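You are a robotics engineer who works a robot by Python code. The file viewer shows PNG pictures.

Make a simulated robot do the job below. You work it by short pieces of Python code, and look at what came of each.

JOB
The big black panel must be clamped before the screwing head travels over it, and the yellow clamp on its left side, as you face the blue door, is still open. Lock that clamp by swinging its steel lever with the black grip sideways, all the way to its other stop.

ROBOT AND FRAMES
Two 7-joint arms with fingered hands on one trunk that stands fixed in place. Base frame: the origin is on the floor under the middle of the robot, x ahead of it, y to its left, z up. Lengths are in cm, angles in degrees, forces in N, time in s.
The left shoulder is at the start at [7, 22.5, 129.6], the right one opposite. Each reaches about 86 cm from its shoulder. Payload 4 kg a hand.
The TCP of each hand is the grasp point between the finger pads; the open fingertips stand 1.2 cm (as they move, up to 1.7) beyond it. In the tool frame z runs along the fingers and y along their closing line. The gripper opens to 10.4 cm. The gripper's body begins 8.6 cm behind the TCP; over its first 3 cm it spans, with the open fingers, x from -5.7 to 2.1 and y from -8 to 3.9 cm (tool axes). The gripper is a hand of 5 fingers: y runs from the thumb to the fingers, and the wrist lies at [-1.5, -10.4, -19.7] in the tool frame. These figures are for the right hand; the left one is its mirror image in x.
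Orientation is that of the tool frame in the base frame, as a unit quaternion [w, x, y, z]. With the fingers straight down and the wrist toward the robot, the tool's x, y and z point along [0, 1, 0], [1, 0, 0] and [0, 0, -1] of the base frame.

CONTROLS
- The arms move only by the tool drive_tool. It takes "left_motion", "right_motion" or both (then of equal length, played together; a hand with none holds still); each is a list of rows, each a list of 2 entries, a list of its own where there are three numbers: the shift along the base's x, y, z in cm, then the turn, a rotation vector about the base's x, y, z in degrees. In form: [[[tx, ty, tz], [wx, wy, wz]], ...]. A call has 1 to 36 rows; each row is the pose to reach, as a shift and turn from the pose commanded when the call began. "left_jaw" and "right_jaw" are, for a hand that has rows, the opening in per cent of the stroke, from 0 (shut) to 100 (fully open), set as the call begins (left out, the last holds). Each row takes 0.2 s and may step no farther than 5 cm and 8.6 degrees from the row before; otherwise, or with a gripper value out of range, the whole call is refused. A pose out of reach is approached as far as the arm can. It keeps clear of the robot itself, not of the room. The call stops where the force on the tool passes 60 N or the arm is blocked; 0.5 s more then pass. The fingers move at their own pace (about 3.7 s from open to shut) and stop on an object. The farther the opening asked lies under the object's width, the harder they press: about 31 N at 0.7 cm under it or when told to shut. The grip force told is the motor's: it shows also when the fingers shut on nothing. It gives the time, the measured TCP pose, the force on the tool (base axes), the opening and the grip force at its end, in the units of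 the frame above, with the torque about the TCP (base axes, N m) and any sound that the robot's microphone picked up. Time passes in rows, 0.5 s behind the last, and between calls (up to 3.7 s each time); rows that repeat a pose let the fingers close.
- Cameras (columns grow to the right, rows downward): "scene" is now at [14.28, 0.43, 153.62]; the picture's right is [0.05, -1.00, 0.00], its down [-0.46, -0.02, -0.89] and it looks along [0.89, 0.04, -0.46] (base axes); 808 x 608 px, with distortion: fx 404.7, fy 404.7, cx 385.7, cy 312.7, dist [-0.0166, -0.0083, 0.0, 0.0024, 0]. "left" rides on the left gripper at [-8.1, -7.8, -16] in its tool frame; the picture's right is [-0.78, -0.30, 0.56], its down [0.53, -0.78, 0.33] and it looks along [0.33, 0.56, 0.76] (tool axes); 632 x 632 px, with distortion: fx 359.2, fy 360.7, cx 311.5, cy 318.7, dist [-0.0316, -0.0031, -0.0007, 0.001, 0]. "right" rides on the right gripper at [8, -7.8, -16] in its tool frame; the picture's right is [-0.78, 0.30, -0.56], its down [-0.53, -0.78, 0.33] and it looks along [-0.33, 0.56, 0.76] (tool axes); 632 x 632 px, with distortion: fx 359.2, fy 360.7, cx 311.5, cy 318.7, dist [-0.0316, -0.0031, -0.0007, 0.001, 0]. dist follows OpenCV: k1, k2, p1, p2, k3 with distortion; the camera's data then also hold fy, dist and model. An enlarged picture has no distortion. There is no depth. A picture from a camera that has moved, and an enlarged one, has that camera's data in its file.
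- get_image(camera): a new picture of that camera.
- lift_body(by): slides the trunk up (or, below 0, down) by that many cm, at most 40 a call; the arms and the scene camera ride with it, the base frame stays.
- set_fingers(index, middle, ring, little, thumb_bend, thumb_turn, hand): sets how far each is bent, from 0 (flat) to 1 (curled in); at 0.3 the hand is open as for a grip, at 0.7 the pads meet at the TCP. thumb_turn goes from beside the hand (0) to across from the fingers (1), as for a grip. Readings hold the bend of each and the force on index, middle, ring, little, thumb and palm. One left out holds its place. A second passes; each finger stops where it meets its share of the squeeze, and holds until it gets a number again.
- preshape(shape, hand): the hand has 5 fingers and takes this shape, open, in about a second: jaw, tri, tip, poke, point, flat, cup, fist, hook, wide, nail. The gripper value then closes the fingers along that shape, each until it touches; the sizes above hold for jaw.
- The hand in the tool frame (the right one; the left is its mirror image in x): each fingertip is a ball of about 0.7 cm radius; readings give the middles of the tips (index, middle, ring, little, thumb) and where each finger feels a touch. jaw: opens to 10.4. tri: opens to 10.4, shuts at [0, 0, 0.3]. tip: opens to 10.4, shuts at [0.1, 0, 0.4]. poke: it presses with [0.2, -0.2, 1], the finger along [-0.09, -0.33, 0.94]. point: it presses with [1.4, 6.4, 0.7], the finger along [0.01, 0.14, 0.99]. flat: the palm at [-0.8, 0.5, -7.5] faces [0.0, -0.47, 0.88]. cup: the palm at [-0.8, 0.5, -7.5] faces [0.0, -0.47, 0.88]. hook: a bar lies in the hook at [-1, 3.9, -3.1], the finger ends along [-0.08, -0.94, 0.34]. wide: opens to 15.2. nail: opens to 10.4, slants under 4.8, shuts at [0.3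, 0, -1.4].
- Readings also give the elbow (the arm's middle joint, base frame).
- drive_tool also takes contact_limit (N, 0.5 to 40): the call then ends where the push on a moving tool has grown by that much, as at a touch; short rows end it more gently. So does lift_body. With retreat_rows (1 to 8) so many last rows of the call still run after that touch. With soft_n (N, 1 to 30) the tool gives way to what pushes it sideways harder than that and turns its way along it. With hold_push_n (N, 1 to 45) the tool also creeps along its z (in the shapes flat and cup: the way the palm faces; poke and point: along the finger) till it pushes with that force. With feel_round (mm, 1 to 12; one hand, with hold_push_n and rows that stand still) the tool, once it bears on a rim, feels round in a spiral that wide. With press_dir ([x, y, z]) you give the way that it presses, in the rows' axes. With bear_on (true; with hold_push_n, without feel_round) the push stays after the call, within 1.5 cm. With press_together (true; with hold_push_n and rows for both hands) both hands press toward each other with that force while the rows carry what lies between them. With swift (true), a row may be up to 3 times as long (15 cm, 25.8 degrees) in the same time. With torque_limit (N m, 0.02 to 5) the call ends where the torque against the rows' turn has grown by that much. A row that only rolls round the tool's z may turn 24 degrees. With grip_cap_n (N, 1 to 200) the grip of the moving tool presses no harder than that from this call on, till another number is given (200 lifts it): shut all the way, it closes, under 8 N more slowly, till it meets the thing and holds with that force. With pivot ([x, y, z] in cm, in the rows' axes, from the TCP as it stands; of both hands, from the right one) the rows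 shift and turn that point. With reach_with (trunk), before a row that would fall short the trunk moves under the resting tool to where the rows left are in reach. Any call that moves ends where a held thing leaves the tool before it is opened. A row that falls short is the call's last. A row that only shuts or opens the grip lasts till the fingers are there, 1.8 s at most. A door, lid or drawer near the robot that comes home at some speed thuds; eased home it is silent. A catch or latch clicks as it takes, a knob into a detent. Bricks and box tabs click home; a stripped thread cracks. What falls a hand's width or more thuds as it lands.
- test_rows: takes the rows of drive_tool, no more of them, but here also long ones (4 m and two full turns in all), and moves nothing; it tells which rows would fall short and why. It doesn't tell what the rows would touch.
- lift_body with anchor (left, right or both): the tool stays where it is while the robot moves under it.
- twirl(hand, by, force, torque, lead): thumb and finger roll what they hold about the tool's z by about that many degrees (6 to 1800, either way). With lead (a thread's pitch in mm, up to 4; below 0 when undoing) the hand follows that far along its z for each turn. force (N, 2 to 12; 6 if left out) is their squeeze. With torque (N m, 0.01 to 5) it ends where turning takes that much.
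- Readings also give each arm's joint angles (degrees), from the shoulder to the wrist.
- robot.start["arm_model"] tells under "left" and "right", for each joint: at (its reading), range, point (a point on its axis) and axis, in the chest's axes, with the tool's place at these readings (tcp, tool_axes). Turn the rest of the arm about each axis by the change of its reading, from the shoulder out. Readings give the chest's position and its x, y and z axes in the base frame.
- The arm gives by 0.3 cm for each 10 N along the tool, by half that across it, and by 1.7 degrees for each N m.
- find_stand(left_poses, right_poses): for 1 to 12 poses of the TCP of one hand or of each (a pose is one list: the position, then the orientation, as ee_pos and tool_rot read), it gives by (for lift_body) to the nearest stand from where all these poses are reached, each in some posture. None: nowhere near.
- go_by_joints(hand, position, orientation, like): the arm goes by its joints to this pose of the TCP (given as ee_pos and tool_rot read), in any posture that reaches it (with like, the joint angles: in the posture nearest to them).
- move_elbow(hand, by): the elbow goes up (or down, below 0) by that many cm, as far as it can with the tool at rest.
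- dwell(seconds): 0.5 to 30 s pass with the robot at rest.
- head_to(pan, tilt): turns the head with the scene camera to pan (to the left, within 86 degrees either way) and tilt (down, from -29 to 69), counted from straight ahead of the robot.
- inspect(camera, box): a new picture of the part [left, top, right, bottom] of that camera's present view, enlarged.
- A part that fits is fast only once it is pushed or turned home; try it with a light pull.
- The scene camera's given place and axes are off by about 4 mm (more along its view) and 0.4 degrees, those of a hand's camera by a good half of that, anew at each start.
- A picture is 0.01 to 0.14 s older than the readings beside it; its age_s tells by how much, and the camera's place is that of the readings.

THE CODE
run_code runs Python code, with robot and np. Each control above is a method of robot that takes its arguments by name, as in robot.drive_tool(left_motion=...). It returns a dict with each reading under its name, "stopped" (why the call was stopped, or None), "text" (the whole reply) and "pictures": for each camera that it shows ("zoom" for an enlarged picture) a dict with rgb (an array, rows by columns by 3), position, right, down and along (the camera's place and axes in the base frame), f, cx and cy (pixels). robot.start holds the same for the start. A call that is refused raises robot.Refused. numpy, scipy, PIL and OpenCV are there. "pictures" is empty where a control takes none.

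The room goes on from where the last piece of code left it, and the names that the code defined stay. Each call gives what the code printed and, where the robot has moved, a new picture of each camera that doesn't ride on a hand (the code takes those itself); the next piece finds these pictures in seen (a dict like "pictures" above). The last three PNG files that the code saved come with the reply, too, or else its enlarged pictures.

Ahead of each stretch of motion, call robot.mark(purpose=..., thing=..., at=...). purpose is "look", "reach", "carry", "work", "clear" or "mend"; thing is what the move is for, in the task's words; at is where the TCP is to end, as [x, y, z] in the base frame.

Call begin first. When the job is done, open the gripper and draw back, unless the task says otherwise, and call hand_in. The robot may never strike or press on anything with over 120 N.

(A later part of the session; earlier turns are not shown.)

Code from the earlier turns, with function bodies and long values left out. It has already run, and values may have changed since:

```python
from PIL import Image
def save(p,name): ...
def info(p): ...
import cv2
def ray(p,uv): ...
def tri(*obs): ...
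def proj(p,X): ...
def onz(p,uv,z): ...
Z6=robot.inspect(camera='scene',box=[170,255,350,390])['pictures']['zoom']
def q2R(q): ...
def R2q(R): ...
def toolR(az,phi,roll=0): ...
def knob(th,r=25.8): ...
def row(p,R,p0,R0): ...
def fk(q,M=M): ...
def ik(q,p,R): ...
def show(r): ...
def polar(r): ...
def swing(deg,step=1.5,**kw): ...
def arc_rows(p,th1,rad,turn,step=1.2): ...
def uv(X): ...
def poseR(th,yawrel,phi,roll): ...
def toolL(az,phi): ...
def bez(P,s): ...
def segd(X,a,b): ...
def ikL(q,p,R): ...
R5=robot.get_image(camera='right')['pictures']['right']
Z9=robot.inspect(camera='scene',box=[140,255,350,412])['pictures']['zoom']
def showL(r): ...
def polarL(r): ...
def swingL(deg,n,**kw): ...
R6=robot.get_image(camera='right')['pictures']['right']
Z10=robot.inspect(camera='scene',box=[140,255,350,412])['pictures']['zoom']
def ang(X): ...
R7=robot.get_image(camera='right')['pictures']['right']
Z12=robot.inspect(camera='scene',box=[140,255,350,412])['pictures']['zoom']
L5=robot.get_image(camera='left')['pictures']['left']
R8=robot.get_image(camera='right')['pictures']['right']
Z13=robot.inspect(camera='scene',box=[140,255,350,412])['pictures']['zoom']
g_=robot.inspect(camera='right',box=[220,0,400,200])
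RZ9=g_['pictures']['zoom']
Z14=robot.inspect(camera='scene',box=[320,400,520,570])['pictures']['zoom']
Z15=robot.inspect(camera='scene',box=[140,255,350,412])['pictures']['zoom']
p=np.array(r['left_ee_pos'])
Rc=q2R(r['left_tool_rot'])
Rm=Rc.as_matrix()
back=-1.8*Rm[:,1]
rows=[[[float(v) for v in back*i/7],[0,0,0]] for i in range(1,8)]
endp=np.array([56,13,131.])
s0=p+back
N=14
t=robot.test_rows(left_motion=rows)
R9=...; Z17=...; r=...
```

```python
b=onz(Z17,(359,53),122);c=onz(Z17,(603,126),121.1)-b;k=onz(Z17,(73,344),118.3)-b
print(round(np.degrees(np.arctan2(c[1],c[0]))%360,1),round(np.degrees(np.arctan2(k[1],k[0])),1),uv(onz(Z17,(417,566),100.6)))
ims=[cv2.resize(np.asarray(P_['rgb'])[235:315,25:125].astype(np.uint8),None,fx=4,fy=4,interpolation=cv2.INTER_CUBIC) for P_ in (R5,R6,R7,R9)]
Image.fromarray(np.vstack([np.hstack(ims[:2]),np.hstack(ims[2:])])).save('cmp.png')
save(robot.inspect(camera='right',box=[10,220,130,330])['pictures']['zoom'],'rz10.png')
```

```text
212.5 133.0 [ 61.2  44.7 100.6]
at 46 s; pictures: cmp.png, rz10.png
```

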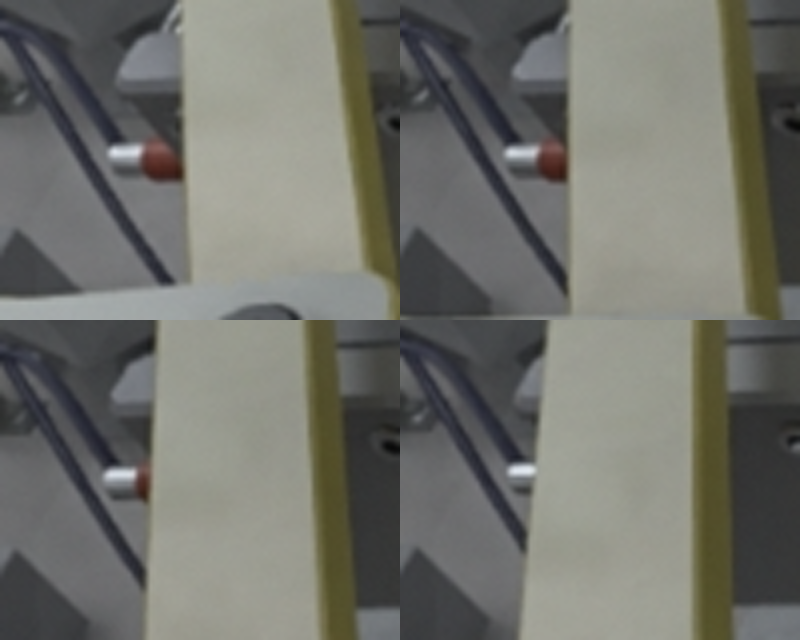

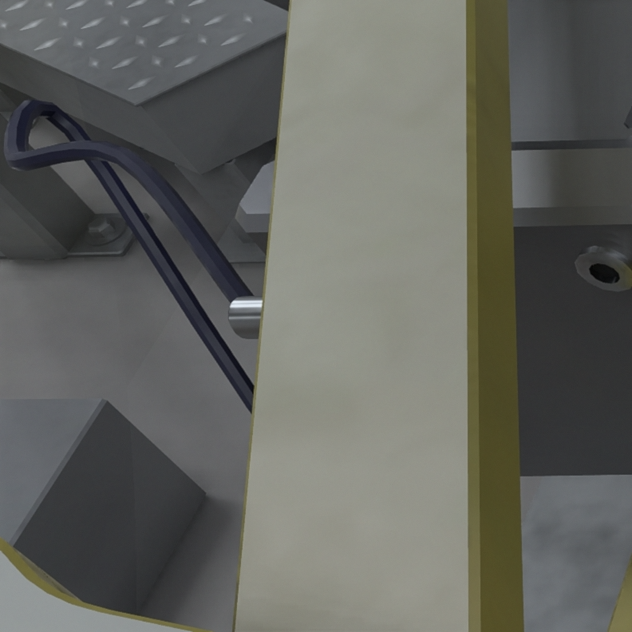

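Request:
hand_in()

```text
Handed in.
```

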